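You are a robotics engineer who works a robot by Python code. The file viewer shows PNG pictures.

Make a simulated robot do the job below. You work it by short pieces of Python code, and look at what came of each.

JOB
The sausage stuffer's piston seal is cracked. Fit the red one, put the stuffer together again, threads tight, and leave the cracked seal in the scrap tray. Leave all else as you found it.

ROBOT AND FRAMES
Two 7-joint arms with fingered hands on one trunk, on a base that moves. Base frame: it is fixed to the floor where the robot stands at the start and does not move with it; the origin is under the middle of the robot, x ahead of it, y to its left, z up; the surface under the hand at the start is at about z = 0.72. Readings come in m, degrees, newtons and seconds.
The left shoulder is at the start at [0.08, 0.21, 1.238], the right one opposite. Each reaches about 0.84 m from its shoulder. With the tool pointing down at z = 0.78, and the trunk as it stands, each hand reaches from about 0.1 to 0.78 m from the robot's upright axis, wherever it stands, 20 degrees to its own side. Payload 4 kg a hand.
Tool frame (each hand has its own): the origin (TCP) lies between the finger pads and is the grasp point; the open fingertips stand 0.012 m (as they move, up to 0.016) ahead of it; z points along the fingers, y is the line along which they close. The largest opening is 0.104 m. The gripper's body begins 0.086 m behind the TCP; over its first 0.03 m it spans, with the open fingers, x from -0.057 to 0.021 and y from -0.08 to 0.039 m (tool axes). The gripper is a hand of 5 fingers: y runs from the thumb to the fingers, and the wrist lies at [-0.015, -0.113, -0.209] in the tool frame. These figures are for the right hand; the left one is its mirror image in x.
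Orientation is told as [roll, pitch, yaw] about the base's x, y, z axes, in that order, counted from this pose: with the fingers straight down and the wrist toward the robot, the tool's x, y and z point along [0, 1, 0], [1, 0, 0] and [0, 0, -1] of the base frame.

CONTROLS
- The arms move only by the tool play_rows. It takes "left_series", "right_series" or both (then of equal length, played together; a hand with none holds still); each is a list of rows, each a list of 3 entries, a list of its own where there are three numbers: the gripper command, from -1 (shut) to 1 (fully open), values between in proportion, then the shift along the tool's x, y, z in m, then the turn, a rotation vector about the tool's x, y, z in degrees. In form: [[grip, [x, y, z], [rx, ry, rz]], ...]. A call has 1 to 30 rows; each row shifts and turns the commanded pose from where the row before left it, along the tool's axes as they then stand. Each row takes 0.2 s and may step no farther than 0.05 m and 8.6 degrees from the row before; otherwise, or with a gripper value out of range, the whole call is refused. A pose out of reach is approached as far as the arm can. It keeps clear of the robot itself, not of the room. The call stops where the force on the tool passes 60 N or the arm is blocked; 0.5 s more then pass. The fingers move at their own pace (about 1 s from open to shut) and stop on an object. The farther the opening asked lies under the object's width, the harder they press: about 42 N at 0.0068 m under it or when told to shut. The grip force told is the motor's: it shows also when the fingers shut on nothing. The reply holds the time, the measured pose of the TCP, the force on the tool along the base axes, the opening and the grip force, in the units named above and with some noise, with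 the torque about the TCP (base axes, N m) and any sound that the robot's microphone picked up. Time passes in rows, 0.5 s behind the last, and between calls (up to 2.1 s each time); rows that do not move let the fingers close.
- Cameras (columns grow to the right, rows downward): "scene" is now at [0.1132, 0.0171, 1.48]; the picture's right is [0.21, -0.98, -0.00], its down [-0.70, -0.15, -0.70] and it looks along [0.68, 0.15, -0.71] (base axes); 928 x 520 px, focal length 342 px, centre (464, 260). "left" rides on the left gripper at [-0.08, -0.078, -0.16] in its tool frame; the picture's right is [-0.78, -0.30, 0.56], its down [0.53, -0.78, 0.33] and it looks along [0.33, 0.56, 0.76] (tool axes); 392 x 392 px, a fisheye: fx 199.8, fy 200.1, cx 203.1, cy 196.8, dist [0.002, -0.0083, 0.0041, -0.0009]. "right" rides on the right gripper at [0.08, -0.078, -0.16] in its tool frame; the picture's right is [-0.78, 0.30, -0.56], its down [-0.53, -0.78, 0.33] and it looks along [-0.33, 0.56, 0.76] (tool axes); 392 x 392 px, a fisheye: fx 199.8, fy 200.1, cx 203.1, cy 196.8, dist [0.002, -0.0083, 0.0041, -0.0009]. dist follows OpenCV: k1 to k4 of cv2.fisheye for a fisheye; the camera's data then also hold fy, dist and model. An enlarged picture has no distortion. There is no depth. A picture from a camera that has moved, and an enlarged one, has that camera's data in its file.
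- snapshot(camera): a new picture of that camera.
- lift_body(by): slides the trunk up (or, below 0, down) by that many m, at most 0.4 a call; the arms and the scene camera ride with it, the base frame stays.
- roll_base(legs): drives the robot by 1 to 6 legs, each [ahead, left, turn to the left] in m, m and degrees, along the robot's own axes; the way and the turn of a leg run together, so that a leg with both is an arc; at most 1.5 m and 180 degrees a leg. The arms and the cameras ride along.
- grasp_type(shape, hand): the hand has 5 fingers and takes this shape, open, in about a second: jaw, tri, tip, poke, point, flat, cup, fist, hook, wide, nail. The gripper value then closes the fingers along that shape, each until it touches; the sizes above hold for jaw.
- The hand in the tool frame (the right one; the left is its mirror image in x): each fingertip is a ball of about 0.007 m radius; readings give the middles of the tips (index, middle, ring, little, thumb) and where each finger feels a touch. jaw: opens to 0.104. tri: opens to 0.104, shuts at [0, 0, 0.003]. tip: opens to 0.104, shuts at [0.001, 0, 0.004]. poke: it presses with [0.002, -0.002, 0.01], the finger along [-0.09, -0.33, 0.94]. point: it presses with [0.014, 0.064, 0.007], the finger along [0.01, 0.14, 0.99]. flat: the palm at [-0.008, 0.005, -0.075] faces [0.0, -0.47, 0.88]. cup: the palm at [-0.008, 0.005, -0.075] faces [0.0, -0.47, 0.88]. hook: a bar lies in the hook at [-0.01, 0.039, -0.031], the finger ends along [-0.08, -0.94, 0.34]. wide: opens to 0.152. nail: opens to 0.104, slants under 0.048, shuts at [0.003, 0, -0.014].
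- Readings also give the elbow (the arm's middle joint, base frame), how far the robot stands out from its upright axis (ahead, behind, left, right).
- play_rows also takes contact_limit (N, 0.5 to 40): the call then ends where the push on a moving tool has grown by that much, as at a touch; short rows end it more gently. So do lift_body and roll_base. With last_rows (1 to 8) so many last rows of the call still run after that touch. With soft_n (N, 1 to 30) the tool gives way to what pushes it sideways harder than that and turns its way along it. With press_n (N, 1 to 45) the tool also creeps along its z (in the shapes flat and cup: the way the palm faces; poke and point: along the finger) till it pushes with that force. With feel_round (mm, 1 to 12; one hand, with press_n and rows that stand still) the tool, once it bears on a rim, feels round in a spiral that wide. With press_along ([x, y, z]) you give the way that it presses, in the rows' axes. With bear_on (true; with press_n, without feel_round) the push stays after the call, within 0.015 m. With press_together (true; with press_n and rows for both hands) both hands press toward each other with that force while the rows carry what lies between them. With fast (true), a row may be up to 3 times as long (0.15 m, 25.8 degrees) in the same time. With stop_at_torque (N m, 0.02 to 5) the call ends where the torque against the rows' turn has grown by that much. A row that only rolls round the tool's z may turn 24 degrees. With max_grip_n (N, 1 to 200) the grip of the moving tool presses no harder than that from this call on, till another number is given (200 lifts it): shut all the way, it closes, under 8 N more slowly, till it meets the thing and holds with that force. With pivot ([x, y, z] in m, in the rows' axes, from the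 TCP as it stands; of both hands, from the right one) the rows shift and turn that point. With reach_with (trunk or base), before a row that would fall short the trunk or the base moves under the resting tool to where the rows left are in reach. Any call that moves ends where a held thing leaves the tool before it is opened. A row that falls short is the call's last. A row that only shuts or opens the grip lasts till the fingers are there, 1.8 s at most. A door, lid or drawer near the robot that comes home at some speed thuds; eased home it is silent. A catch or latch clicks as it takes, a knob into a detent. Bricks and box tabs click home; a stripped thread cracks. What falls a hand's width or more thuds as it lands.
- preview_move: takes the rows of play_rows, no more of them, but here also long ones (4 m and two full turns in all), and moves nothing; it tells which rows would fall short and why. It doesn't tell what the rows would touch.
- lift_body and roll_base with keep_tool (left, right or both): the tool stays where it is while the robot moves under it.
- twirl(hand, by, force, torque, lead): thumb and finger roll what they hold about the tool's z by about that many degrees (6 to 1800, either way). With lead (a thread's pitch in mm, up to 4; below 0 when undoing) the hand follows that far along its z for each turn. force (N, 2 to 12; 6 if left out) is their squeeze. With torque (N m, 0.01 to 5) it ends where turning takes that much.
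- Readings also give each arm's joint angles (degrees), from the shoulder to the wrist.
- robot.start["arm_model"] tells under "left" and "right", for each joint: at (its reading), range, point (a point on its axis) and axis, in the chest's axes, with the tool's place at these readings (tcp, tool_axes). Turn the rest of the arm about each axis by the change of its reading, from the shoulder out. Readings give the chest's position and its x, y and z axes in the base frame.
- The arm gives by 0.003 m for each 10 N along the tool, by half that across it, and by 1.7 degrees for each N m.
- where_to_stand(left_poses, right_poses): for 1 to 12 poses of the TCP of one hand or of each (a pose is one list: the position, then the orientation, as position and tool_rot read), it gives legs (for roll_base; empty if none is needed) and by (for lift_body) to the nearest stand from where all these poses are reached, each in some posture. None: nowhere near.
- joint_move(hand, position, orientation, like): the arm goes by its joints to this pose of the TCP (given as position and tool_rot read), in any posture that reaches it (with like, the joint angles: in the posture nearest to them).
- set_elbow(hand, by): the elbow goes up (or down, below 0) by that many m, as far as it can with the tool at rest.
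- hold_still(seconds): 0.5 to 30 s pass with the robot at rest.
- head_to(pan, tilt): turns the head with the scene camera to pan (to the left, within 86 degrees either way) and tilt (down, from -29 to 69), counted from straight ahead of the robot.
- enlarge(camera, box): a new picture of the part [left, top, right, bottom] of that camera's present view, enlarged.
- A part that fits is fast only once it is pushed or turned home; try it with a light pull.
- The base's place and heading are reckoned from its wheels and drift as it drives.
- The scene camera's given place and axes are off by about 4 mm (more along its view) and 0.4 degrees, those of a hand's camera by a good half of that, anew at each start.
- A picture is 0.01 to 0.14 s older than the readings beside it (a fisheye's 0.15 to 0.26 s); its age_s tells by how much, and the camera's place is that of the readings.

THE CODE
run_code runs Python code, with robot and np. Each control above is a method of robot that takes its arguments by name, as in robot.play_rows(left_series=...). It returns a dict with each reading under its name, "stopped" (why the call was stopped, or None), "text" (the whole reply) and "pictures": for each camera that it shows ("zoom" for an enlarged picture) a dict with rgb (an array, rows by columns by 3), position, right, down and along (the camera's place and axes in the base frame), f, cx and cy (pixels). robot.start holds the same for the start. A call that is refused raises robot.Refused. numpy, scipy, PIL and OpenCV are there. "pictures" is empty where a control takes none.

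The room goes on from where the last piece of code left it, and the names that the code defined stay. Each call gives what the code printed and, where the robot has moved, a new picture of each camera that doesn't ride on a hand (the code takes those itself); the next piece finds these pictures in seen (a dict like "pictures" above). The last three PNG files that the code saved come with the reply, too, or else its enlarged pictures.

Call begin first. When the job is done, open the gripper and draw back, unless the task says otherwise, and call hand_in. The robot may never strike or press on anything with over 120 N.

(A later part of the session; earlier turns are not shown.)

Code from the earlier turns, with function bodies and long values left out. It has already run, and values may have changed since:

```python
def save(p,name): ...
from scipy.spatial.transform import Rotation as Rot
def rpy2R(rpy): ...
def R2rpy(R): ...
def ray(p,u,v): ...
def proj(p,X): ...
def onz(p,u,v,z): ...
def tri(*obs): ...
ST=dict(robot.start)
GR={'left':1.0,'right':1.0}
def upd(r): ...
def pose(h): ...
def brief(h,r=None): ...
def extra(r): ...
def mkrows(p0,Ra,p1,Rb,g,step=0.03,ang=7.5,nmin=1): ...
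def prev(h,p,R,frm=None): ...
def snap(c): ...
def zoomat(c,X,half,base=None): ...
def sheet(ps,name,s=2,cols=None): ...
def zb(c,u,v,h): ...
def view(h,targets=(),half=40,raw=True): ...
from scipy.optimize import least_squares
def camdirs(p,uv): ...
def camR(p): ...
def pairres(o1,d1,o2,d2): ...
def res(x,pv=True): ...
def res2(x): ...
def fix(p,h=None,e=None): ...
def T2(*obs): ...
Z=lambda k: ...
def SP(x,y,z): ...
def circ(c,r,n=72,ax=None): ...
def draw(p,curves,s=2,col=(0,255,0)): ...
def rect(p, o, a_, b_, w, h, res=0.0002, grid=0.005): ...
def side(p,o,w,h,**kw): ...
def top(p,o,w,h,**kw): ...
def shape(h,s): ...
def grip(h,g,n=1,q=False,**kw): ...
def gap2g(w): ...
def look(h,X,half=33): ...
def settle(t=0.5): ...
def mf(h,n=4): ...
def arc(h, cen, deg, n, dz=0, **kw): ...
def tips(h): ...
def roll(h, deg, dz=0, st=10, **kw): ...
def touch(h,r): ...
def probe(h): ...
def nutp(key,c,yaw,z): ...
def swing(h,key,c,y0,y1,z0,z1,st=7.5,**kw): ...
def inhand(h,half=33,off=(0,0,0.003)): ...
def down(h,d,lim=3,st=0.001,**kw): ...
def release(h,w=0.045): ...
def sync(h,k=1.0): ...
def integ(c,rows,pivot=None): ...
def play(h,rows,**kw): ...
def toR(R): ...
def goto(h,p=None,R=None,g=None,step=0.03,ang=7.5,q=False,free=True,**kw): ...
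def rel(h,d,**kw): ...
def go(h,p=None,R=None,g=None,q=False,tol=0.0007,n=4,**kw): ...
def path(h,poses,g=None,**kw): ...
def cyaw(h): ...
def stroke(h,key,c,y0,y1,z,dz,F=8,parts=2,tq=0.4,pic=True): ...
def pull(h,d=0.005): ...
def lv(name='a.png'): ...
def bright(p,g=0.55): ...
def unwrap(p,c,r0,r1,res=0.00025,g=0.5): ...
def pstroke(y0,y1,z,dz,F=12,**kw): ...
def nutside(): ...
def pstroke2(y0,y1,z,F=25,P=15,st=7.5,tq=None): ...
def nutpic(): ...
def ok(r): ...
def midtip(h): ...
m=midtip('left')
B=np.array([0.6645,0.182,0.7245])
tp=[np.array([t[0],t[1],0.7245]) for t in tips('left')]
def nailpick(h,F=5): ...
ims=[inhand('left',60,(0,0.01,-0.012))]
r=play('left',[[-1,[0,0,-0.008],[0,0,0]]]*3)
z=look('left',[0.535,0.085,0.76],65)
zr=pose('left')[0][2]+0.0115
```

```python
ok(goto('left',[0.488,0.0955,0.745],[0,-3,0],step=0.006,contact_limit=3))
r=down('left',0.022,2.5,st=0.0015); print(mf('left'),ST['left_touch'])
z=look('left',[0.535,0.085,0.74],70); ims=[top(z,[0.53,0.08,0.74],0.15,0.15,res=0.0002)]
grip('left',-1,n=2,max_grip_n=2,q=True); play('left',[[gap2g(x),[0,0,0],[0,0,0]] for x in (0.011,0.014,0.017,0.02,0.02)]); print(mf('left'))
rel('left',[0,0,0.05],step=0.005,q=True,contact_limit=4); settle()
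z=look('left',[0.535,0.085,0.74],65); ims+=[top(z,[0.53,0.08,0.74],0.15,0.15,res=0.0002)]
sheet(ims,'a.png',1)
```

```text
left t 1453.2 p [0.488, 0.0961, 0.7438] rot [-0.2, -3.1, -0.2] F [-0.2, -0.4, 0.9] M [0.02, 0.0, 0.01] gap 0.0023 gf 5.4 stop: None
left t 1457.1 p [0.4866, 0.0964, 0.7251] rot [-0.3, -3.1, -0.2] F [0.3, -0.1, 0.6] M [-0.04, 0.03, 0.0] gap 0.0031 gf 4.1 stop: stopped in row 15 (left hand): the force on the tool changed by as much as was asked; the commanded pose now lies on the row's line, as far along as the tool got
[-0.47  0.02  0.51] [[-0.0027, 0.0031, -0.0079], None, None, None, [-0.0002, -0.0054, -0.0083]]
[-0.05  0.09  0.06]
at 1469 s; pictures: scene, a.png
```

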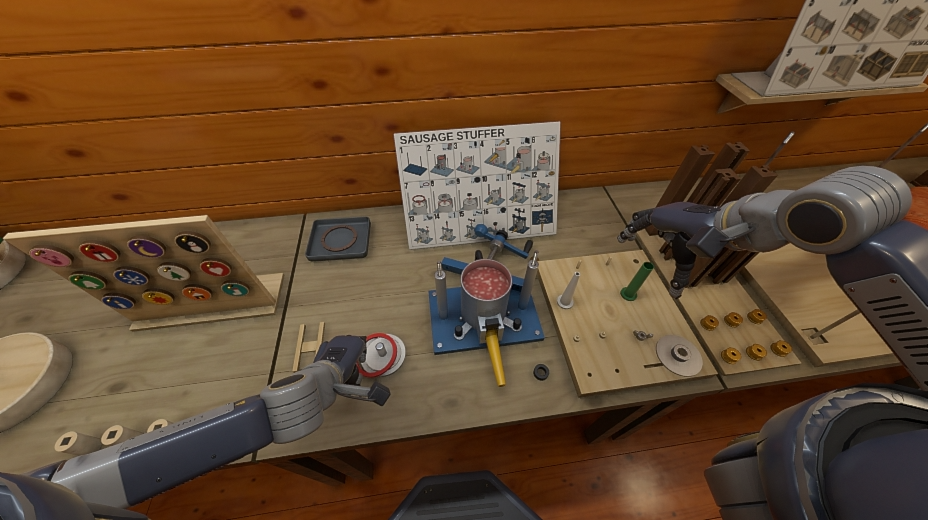

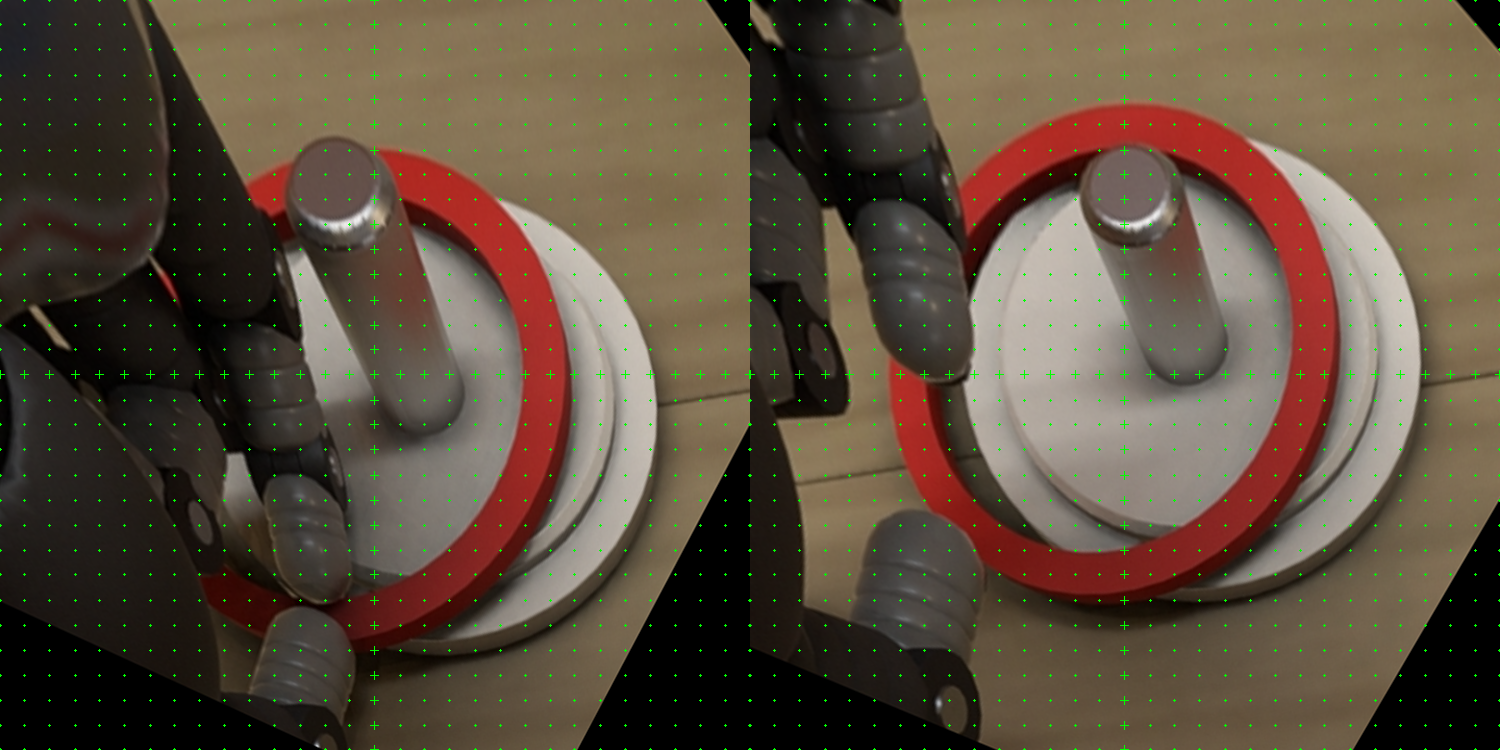

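```python
rel('left',[0,0,0.04],q=True)
shape('left','tri')
goto('left',[0.545,0.09,0.81],[0,0,0],q=True)
goto('right',[0.52,-0.30,0.97],[10,-10,40],q=True)
goto('right',[0.47,-0.13,0.86],[10,-20,50],q=True); settle()
PT=np.array([0.54,0.071,0.734])
zl_=look('left',PT,55); zr=look('right',PT,33); s=look('scene',PT,35)
sheet([zl_,zr],'a.png',2); save(s,'b.png')
```

```text
at 1483 s; pictures: scene, a.png, b.png
```

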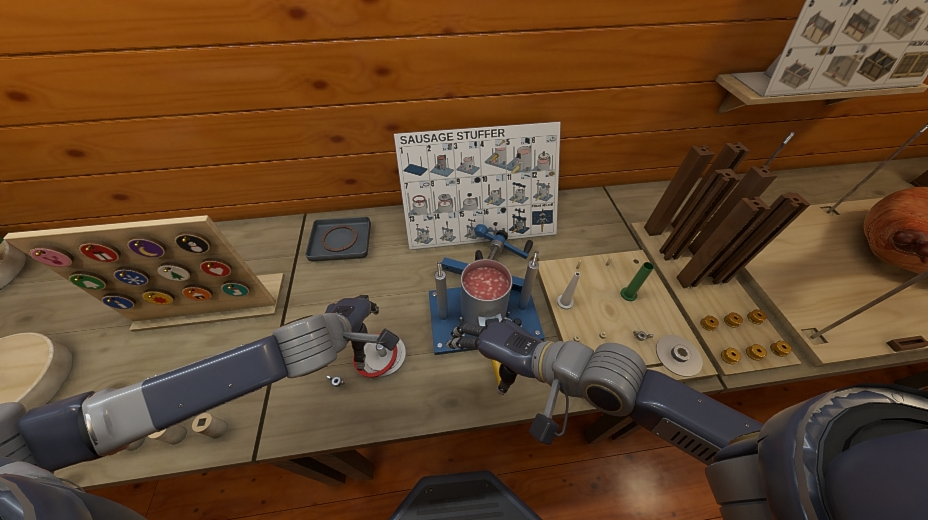

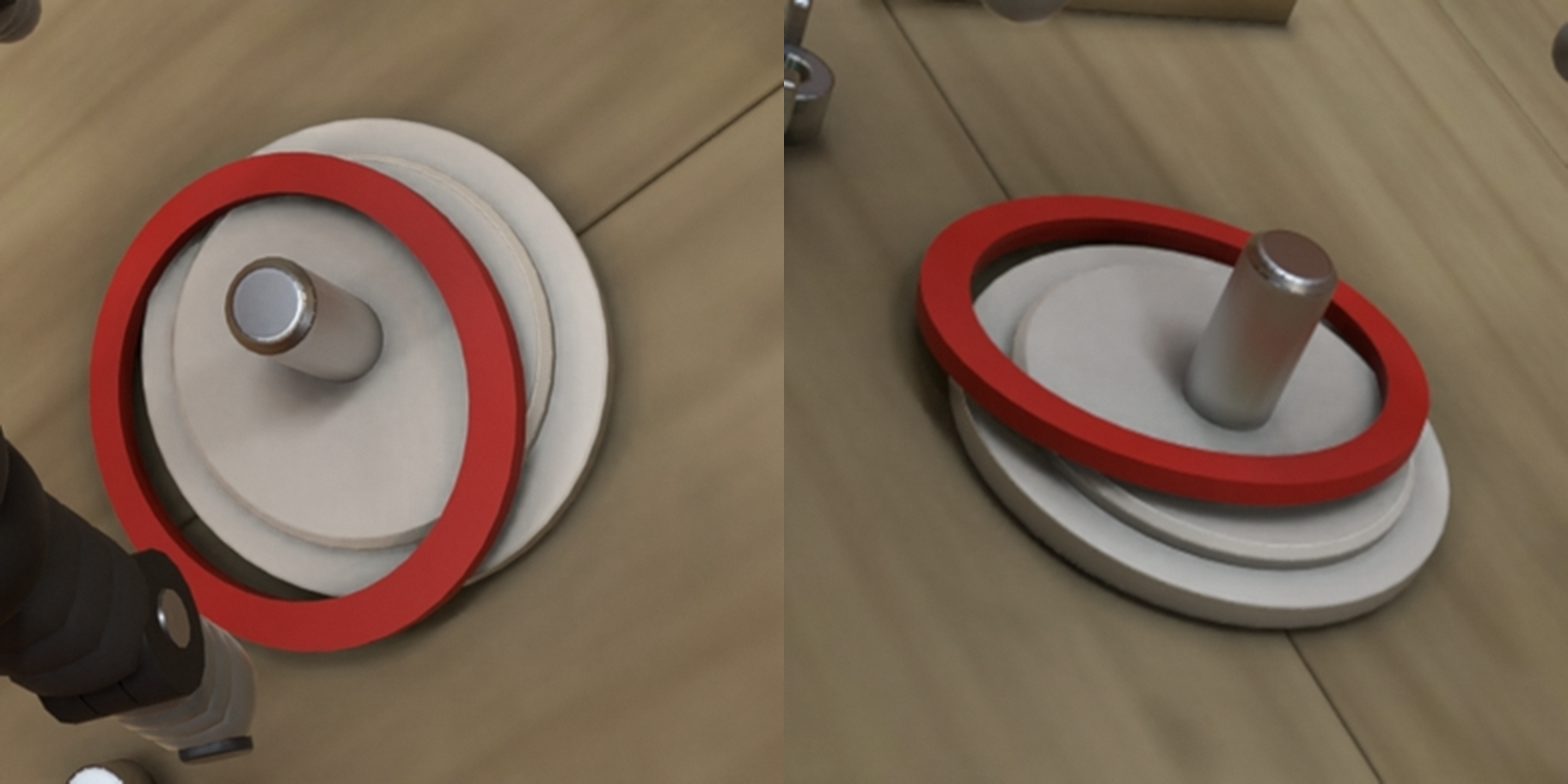

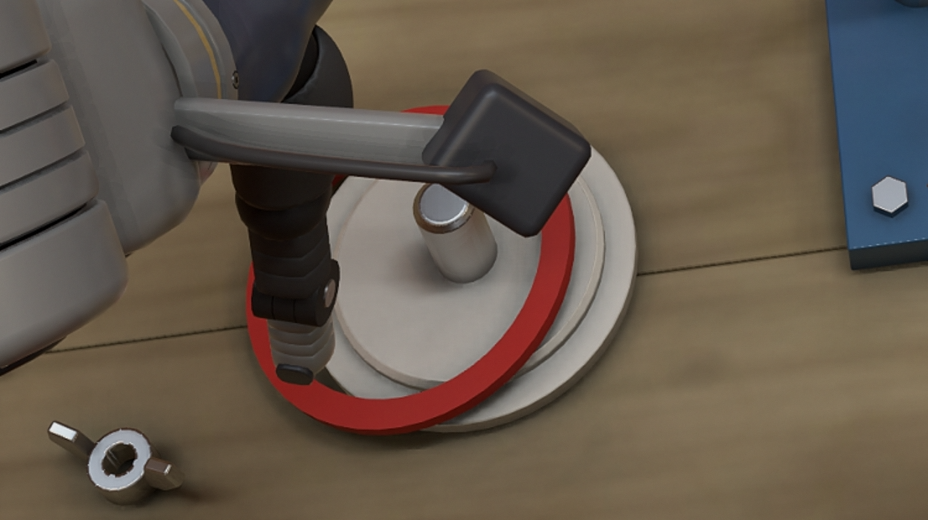

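```python
def fitcirc(obs,c0,r,tilt=True,zfix=None):
    def rs(x):
        c=x[:3].copy(); n=np.array([x[3],x[4],1.]) if tilt else np.array([0,0,1.]); n/=np.linalg.norm(n); out=[]
        for p,pts,rr,sc in obs:
            for u,v in pts:
                o,d=ray(p,u/sc,v/sc); X=o+d*((c-o)@n)/(d@n); out.append(np.linalg.norm(X-c)-(rr or r))
        if zfix is not None: out.append(10*(x[2]-zfix))
        if not tilt: out+=[x[3],x[4]]
        return np.array(out)
    s_=least_squares(rs,np.r_[c0,0,0],x_scale=0.001,loss='soft_l1',f_scale=0.0005)
    return s_.x,np.sqrt(np.mean(s_.fun**2))
Lp=[(283,152),(350,161),(420,195),(480,270),(515,370),(510,480),(470,570),(420,617),(330,651),(260,640),(130,540),(97,450),(90,380),(105,290),(150,215),(210,170)]
Rp=[(u-784,v) for u,v in [(920,270),(940,228),(1000,202),(1070,195),(1170,207),(1240,228),(1380,312),(1422,370),(1428,400),(1400,452),(1300,483),(1200,476),(1080,440),(980,375),(935,325)]]
print(fitcirc([(zl_,Lp,0.049,2),(zr,Rp,0.049,2)],[0.535,0.09,0.738],0.049))
Lf=[(370,118),(470,140),(560,215),(604,320),(600,420),(550,520),(330,595),(220,540),(160,450),(143,350)]
Rf=[(u-784,v) for u,v in [(1000,272),(1100,244),(1448,490),(1400,572),(1270,603),(1130,580),(1010,490),(960,410)]]
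print(fitcirc([(zl_,Lf,0.0485,2),(zr,Rf,0.0485,2)],[0.54,0.07,0.73],0.049,tilt=False))
print(T2((zl_,268,303),(zr,1292-784,255)))
```

```text
(array([ 0.538 ,  0.0848,  0.7392, -0.0303,  0.1702]), np.float64(0.0007255826366662218))
(array([0.5409, 0.0695, 0.7308, 0.    , 0.    ]), np.float64(0.0007041145540495047))
(array([0.5405, 0.0682, 0.774 ]), array([0.6, 0.6]))
at 1483 s; pictures: none, as the robot has not moved
```

```python
grip('left',1,n=2,q=True,max_grip_n=20)
Rg=rpy2R([-9.7,-2.9,0]); nrm=-Rg[:,2]
Pg=np.array([0.5386,0.0848,0.7390])
go('left',Pg+0.025*nrm,Rg,n=3,step=0.012)
ok(go('left',Pg,Rg,n=3,step=0.003,contact_limit=2.5))
grip('left',-1,n=1,max_grip_n=7,q=True); r=grip('left',-1,n=2); print(r['left_fingertips'])
ims=[look('right',PT,33)]
r=rel('left',[0,0,0.008],step=0.002,q=True,free=False); print(r['stopped'],ST['left_touch'],ST['left_wrist_force'])
r=goto('left',[0.5408,0.0692,0.746],[0,-1.2,0],step=0.004,ang=2,free=False); print(ST['left_touch'])
ims.append(look('right',PT,33)); zl_=look('left',PT,65)
sheet(ims,'a.png',1.9); sheet([top(zl_,[0.5408,0.0692,0.746],0.14,0.14,res=0.0002),top(zl_,[0.5408,0.0692,0.736],0.14,0.14,res=0.0002)],'b.png',1)
```

```text
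left t 1487.5 p [0.5374, 0.0893, 0.7636] rot [-9.7, -2.8, 0.1] F [0.7, -0.3, 0.1] M [0.01, 0.0, -0.01] gap 0.1008 gf 0.0 stop: None
   err mm [ 0.   0.3 -0. ] iters 0
left t 1496.0 p [0.539, 0.0845, 0.7394] rot [-9.7, -2.8, 0.1] F [0.1, -0.9, -0.3] M [-0.01, -0.02, -0.01] gap 0.1008 gf 0.2 stop: None
   err mm [ 0.4 -0.3  0.4] iters 3
left t 1498.2 p [0.5389, 0.0845, 0.7394] rot [-9.7, -2.8, 0.1] F [-0.3, -0.6, 0.6] M [0.02, 0.01, -0.01] gap 0.089 gf 7.4 stop: None
   > left_mean force: [-0.5, 0.06, -0.02]
   > left_touch: [[-0.008, 0.046, 0.0038], [0.0094, 0.0469, 0.0038], -, -, [0.0004, -0.0501, 0.0032]]
   > right_mean force: [-0.12, 0.22, 0.43]
   > left joints allow a turn about the tool's z of: [330.0, -150.0]
[[-0.0076, 0.0501, 0.004], [0.0104, 0.052, 0.0037], [0.0257, -0.0059, -0.0635], [0.036, -0.0066, -0.0687], [0.0003, -0.0558, 0.0022]]
None [[-0.0079, 0.0459, 0.0022], [0.0092, 0.0473, 0.0037], None, None, [-0.0006, -0.0504, 0.0022]] [0.4, 0.5, 0.1]
left t 1502.5 p [0.5416, 0.0691, 0.7458] rot [0.1, -1.5, 0.1] F [0.4, -0.9, -0.4] M [0.04, -0.02, -0.03] gap 0.0883 gf 7.6 stop: None
[[-0.0076, 0.045, 0.0024], [0.0079, 0.047, 0.0043], None, None, [-0.0005, -0.0496, 0.0031]]
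at 1505 s; pictures: scene, a.png, b.png
```

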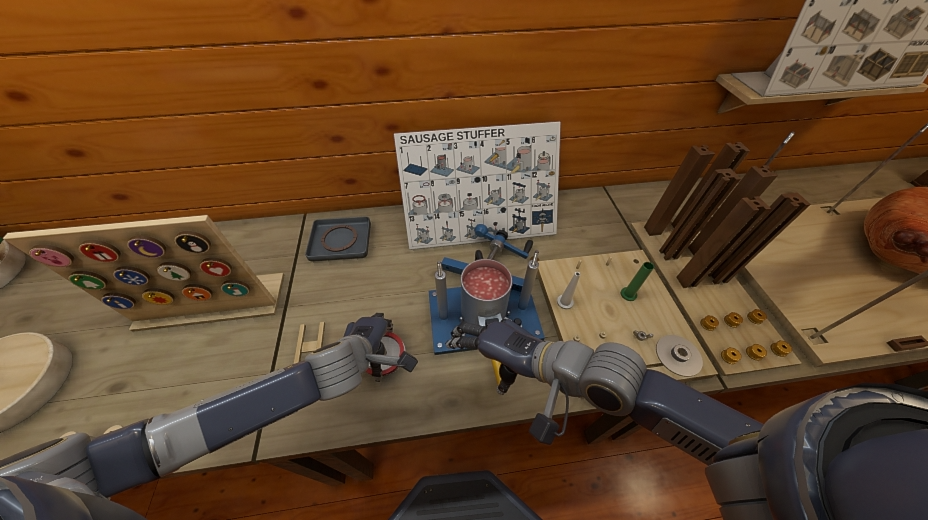

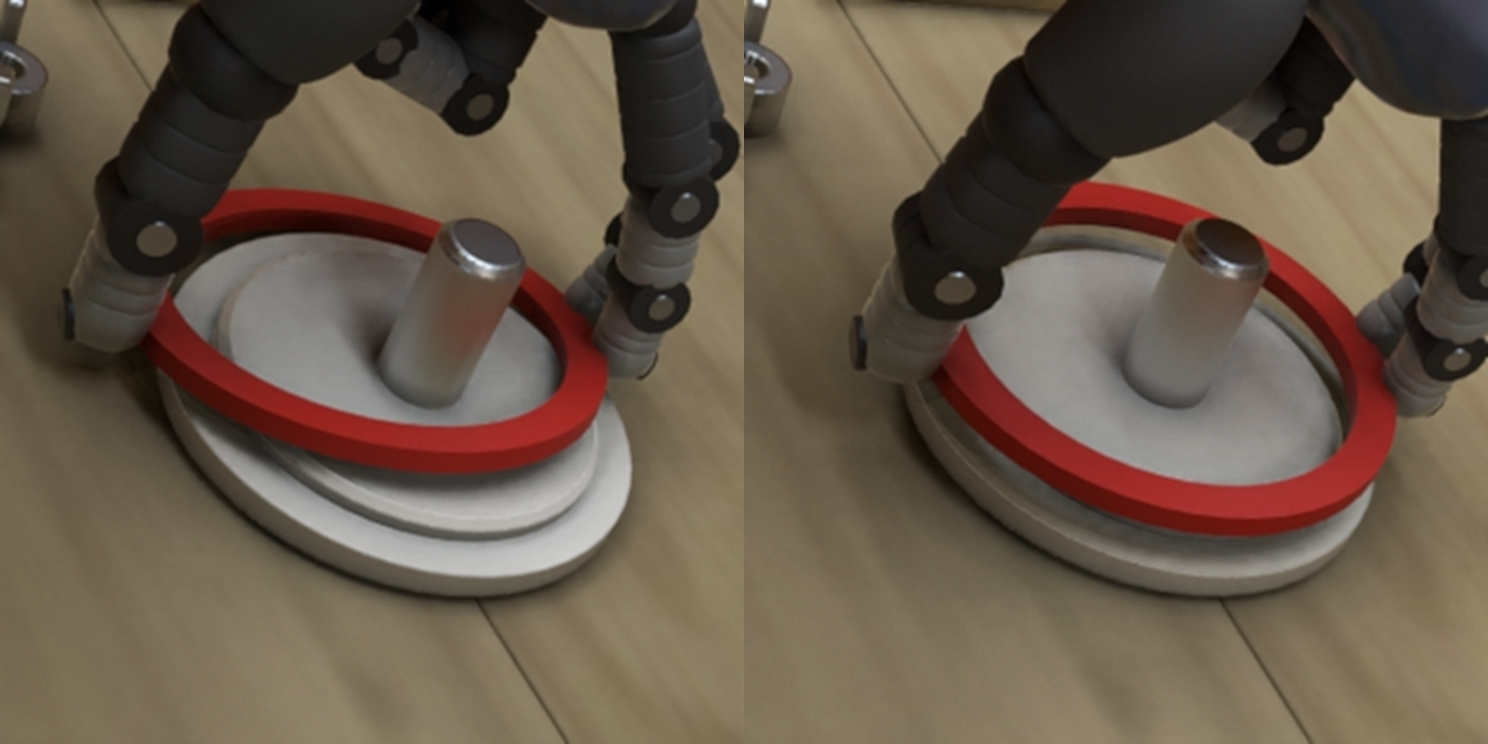

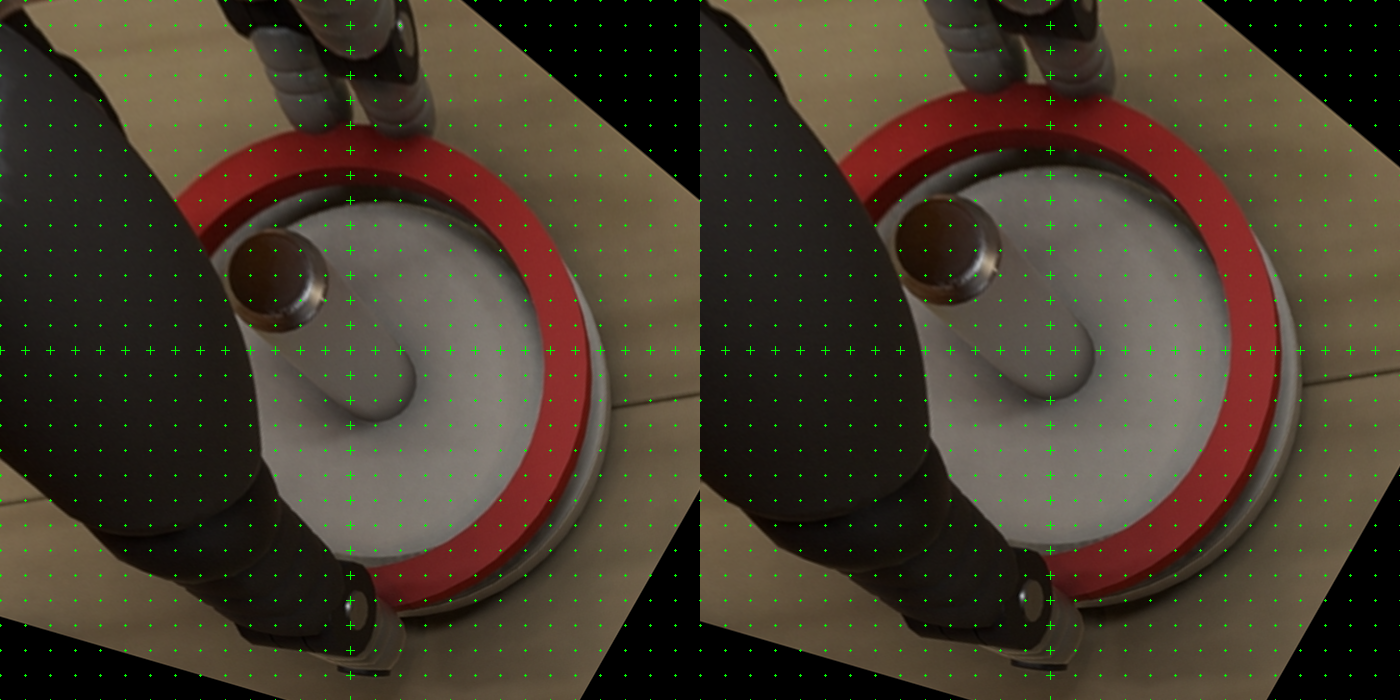

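```python
rel('left',[0.0018,-0.0013,-0.002],step=0.002,q=True,free=False)
r=down('left',0.0105,3,st=0.001); print(mf('left'),ST['left_touch'])
ims=[look('right',PT,33)]
grip('left',-1,n=2,max_grip_n=2,q=True); grip('left',1,n=3,q=True)
rel('left',[0,0,0.05],step=0.005,q=True,contact_limit=4); settle()
ims.append(look('right',PT,33)); zl_=look('left',PT,60)
sheet(ims,'a.png',1.9); sheet([top(zl_,[0.5408,0.0692,0.736],0.14,0.14,res=0.0002),top(zl_,[0.5408,0.0692,0.774],0.05,0.05,res=0.05/700)],'b.png',1)
```

```text
left t 1509.9 p [0.5439, 0.0678, 0.7378] rot [0.1, -1.2, 0.1] F [-0.8, -0.2, 0.7] M [-0.02, 0.07, 0.01] gap 0.089 gf 7.5 stop: stopped in row 9 (left hand): the force on the tool changed by as much as was asked; the commanded pose now lies on the row's line, as far along as the tool got
[-0.55  0.58  0.63] [[-0.0101, 0.0452, 0.0034], [0.0094, 0.0467, 0.0031], None, None, [-0.0012, -0.0508, 0.0026]]
at 1521 s; pictures: scene, a.png, b.png
```

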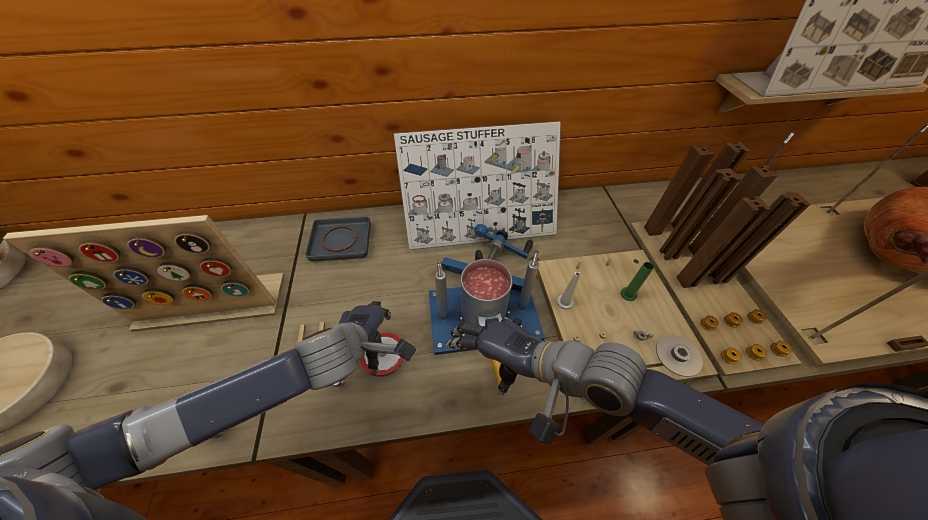

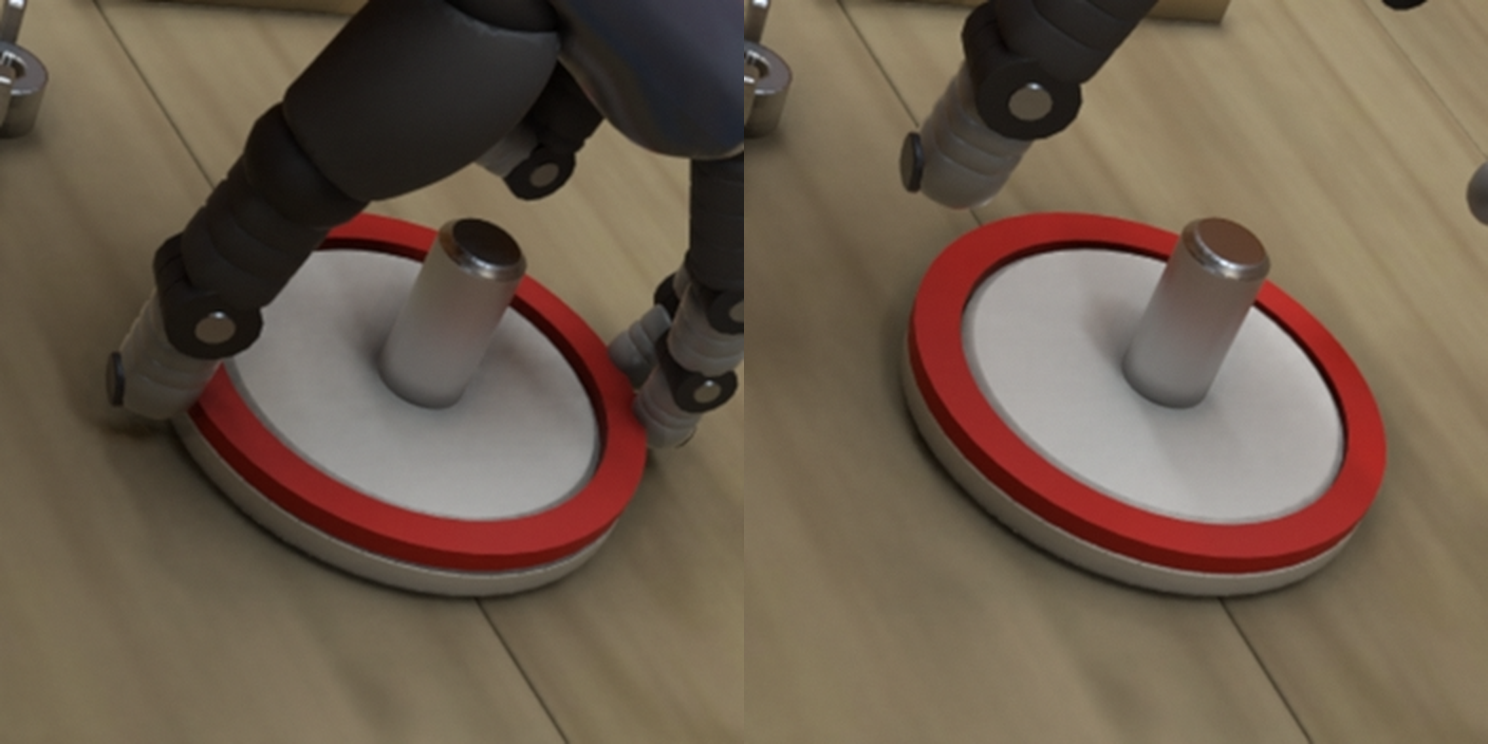

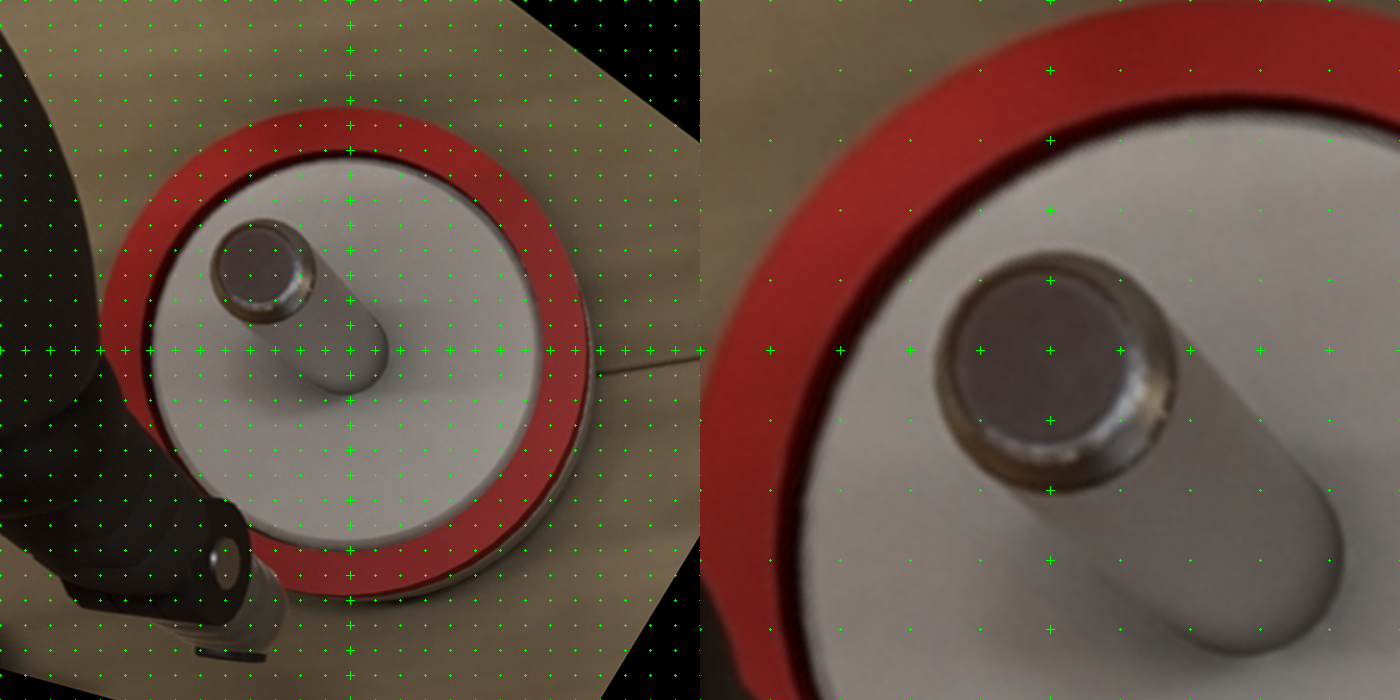

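```python
goto('right',[0.50,-0.27,0.96],[10,-10,40],q=True)
goto('right',[0.57,-0.38,0.92],[25,-20,30],q=True)
grip('left',gap2g(0.04),n=2,q=True,max_grip_n=20)
go('left',[0.5415,0.0698,0.79],[0,0,-10],n=1,q=True)
ok(go('left',[0.5415,0.0698,0.7615],[0,0,-10],n=3,step=0.006,contact_limit=3))
grip('left',-1,n=1,max_grip_n=6,q=True); grip('left',-1,n=3,max_grip_n=10)
ok(rel('left',[0,0,0.02],step=0.004,q=True)); print(mf('left'),ST['left_touch'])
ok(goto('left',[0.535,0.03,0.88],[0,0,-20],step=0.015,q=True))
ok(goto('left',[0.54,-0.05,0.925],[0,0,-30],step=0.015,q=True))
ok(goto('left',[0.555,-0.14,0.93],[0,0,-38],step=0.015,q=True))
ok(go('left',[0.6512,-0.1518,0.922],[0,0,-40],step=0.012,n=2)); print(ST['left_touch'],ST['left_joint angles'])
zl_=look('left',[0.651,-0.152,0.885],70); zr=look('right',[0.651,-0.152,0.885],38); s=look('scene',[0.651,-0.152,0.88],25)
sheet([zl_,zr],'a.png',2); save(s,'b.png')
```

```text
left t 1540.4 p [0.5412, 0.0694, 0.7605] rot [0.0, 0.0, -10.0] F [1.8, 0.3, 0.4] M [-0.01, 0.03, -0.01] gap 0.0407 gf 0.0 stop: None
   err mm [-0.3 -0.4 -1. ] iters 3
left t 1543.9 p [0.5412, 0.0693, 0.7605] rot [0.0, 0.0, -10.0] F [-0.5, 0.1, 0.7] M [0.01, 0.01, -0.01] gap 0.0111 gf 8.6 stop: None
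   > left_mean force: [-0.28, 0.04, 0.14]
   > left_touch: [[-0.0048, 0.0078, 0.0035], [0.0059, 0.0094, 0.0039], -, -, [-0.0001, -0.008, 0.0036]]
   > right_mean force: [-0.09, 0.12, -0.27]
   > left joints allow a turn about the tool's z of: [50.0, -100.0]
[ 0.11 -0.05 -1.4 ] [[-0.0053, 0.0076, 0.004], [0.006, 0.009, 0.0046], None, None, [-0.0001, -0.0073, 0.0026]]
left t 1561.2 p [0.6524, -0.1519, 0.9225] rot [0.0, 0.1, -40.1] F [-0.3, 0.0, -1.8] M [0.0, -0.01, -0.01] gap 0.0092 gf 10.4 stop: None
   err mm [ 1.2 -0.1  0.5] iters 2
[[-0.0046, 0.0071, 0.0044], [0.0061, 0.0098, 0.0041], None, None, [-0.0007, -0.0076, 0.0035]] [11.9, 77.1, -91.8, 82.1, 59.0, -53.6, 31.4]
at 1564 s; pictures: scene, a.png, b.png
```

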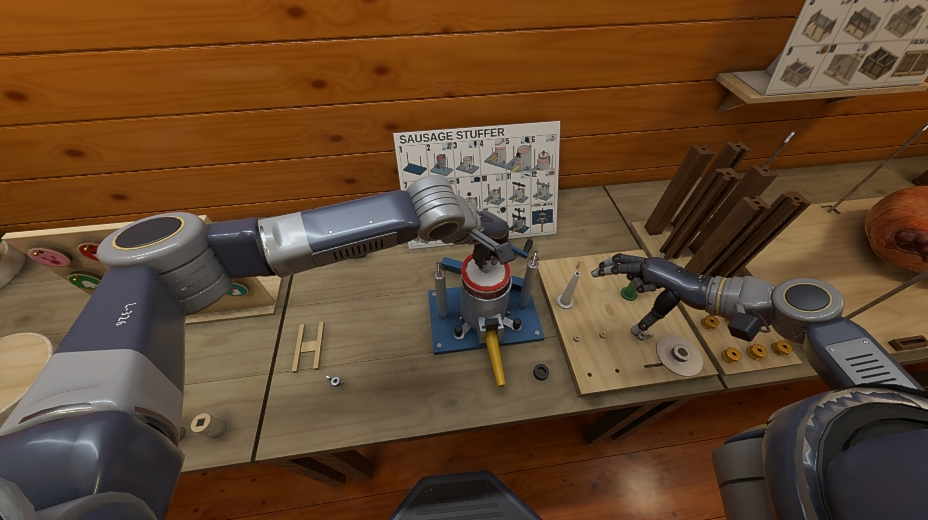

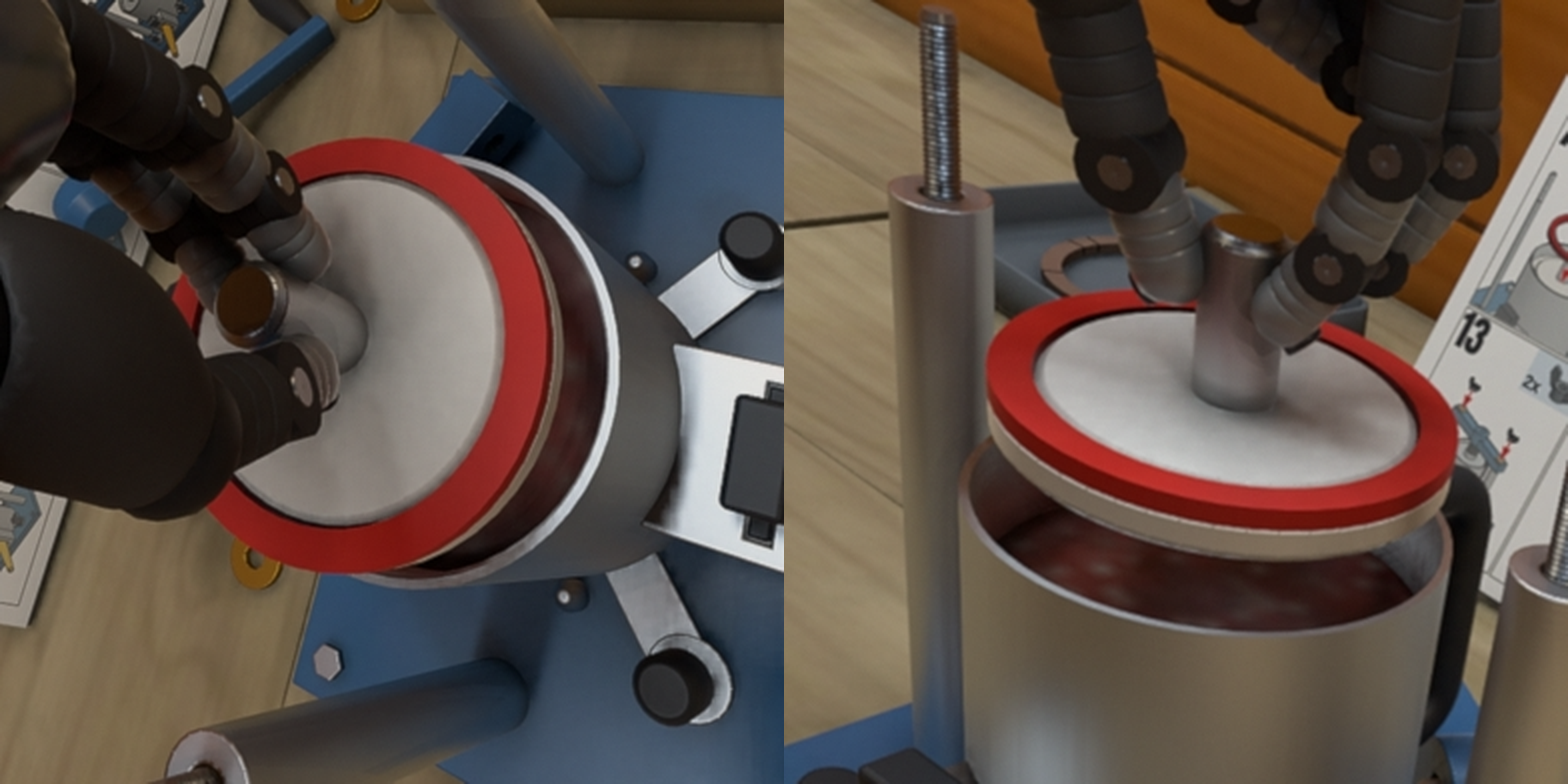

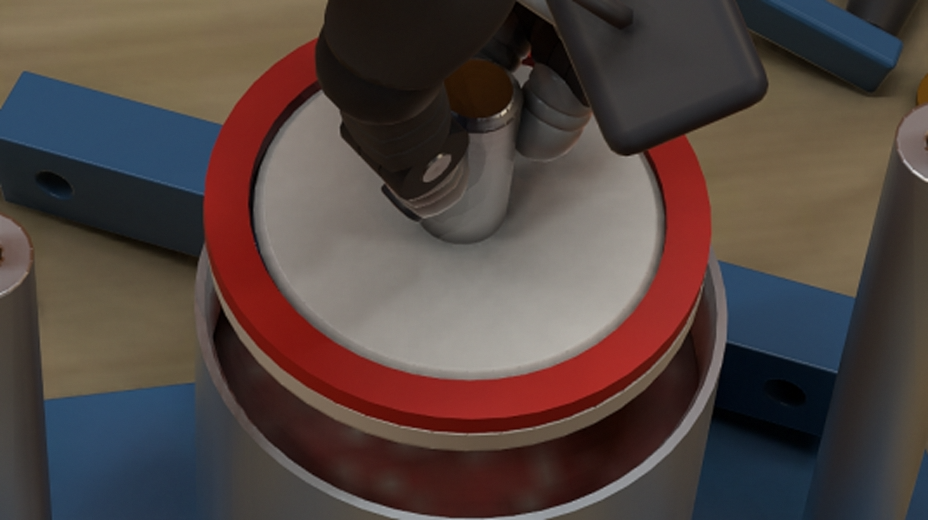

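```python
Lp=[(290,153),(370,138),(440,156),(500,205),(540,280),(548,360),(530,450),(480,525),(410,562),(330,573),(260,555),(215,520),(185,275)]
Rp=[(u-784,v) for u,v in [(987,360),(1010,322),(1060,298),(1120,290),(1340,330),(1410,367),(1450,410),(1458,445),(1420,497),(1320,515),(1200,507),(1100,475),(1020,425)]]
Sp=[(310,42),(255,82),(220,135),(204,205),(215,275),(260,345),(340,395),(460,418),(580,398),(660,345),(702,270),(711,210),(690,140)]
x,e=fitcirc([(zl_,Lp,0.049,2),(zr,Rp,0.049,2),(s,Sp,0.049,1)],[0.651,-0.152,0.897],0.049); print(x,e)
Lb=[(470,159),(540,195),(595,265),(619,350),(605,450),(560,530),(490,575),(420,587)]
Rb_=[(u-784,v) for u,v in [(975,455),(960,490),(985,540),(1060,588),(1160,622),(1280,636),(1390,615),(1440,575),(1452,540)]]
Sb=[(196,290),(205,350),(250,430),(330,492),(560,512),(650,460),(710,380),(728,310)]
xb,e=fitcirc([(zl_,Lb,0.053,2),(zr,Rb_,0.053,2),(s,Sb,0.053,1)],[0.651,-0.152,0.866],0.053,tilt=False); print(xb,e)
print(T2((zl_,248,302),(zr,1247-784,230),(s,950,182)))
```

```text
[ 0.6539 -0.1499  0.8931 -0.0163 -0.0306] 0.0008990816667958655
[ 0.6513 -0.1519  0.8673  0.      0.    ] 0.0008262762574133137
(array([ 0.6535, -0.1514,  0.9297]), array([0.4, 0.7, 0.4]))
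at 1564 s; pictures: none, as the robot has not moved
```

```python
p,R=pose('left'); sync('left',0.5)
Rn=Rot.from_rotvec(np.radians([-1.75,0.93,0])).as_matrix()@R
go('left',p+[-0.0021,-0.0012,-0.006],Rn,n=3,step=0.003,contact_limit=3)
for i in range(4):
    r=down('left',0.009,3.5,st=0.001); print(mf('left'))
    if r['stopped']: break
zr=look('right',[0.651,-0.152,0.87],38); zl_=look('left',[0.651,-0.152,0.86],70)
sheet([zl_,zr],'a.png',2)
```

```text
left t 1573.4 p [0.6509, -0.1529, 0.9163] rot [-2.1, -0.1, -39.9] F [-1.3, -0.1, -1.8] M [-0.04, 0.04, 0.0] gap 0.0092 gf 10.8 stop: None
   err mm [ 0.6  0.2 -0.2] iters 3
left t 1575.9 p [0.6504, -0.1556, 0.9062] rot [-2.2, -0.1, -40.2] F [0.4, 0.5, -2.0] M [0.01, 0.0, -0.03] gap 0.0092 gf 10.2 stop: None
[ 0.06 -0.13 -1.67]
left t 1578.9 p [0.6507, -0.1549, 0.9051] rot [-2.2, -0.1, -40.2] F [0.5, 0.5, -0.7] M [-0.07, -0.02, 0.0] gap 0.0101 gf 10.4 stop: stopped in row 5 (left hand): the force on the tool changed by as much as was asked; the commanded pose now lies on the row's line, as far along as the tool got
[1.05 0.72 0.  ]
at 1582 s; pictures: scene, a.png
```

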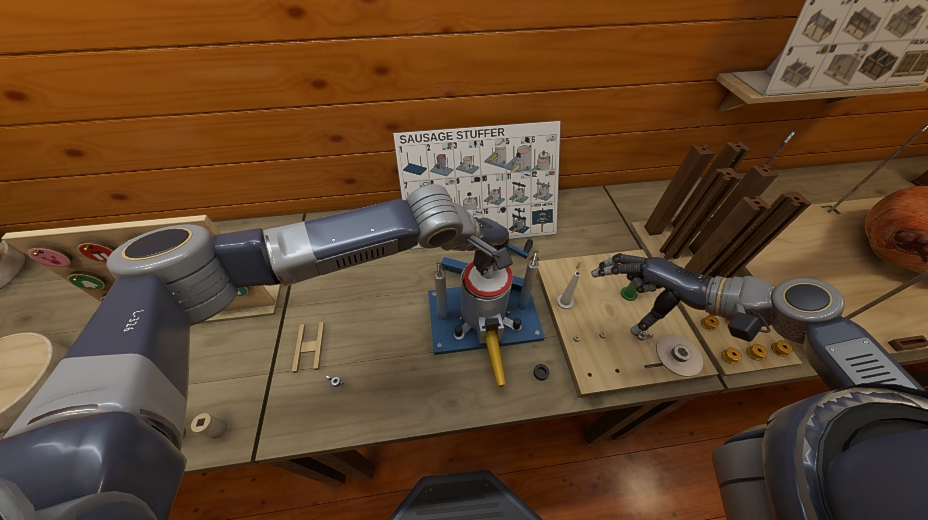

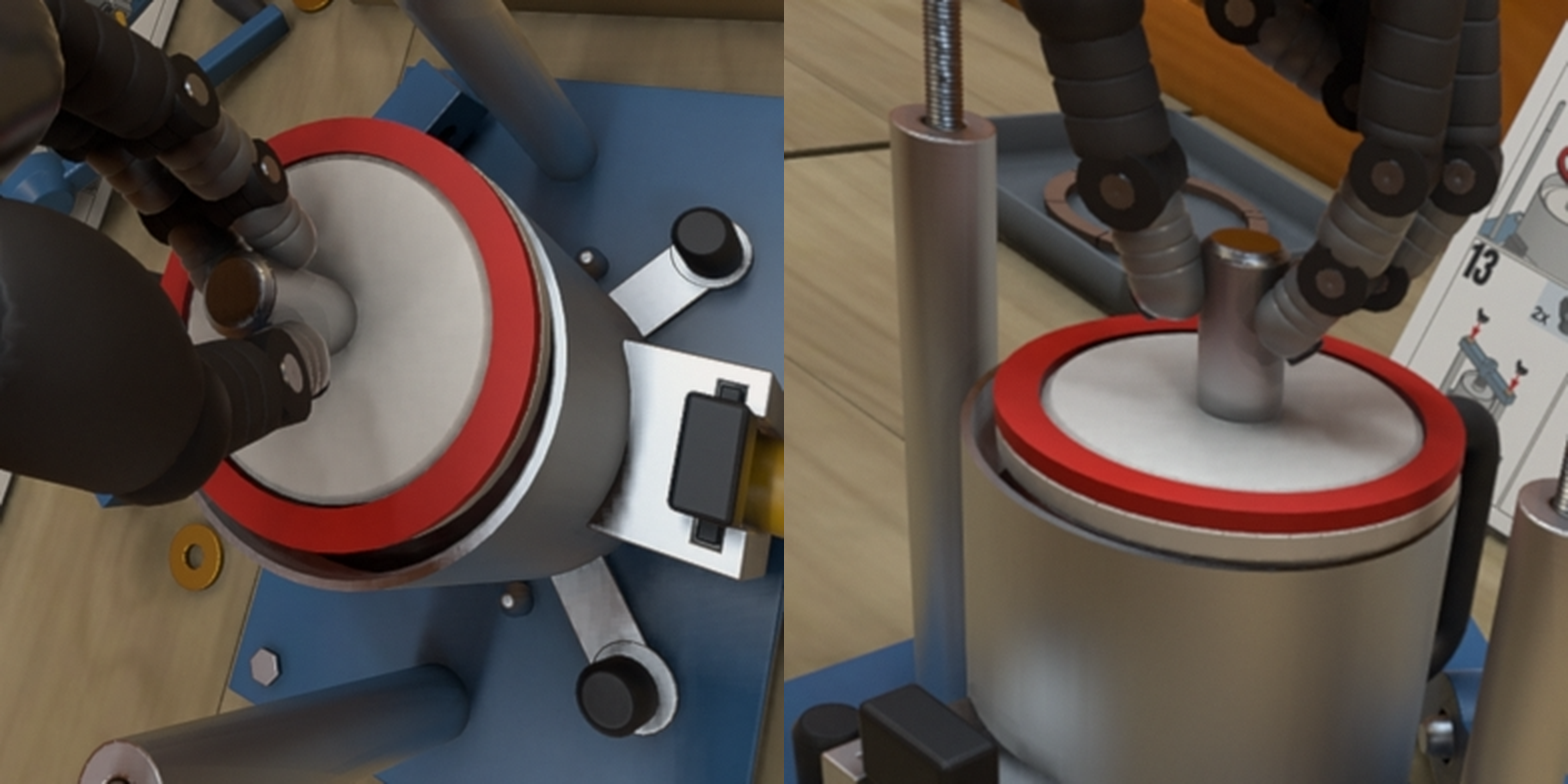

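```python
rel('left',[0,0.003,0.0005],step=0.001,q=True,free=False); print(pose('left')[0],mf('left'))
for i in range(5):
    r=down('left',0.006,3.5,st=0.001); print(mf('left'))
    if r['stopped']: break
zr=look('right',[0.651,-0.152,0.87],38); zl_=look('left',[0.651,-0.152,0.86],70)
sheet([zl_,zr],'a.png',2)
```

```text
[ 0.6495 -0.1512  0.9053] [-0.2  -0.16 -1.69]
left t 1588.8 p [0.6493, -0.1511, 0.9013] rot [-2.2, -0.2, -40.1] F [-1.3, 2.7, 0.1] M [-0.01, 0.01, 0.0] gap 0.011 gf 10.4 stop: stopped in row 6 (left hand): the force on the tool changed by as much as was asked; the commanded pose now lies on the row's line, as far along as the tool got
[-0.72  2.11  0.04]
at 1592 s; pictures: scene, a.png
```

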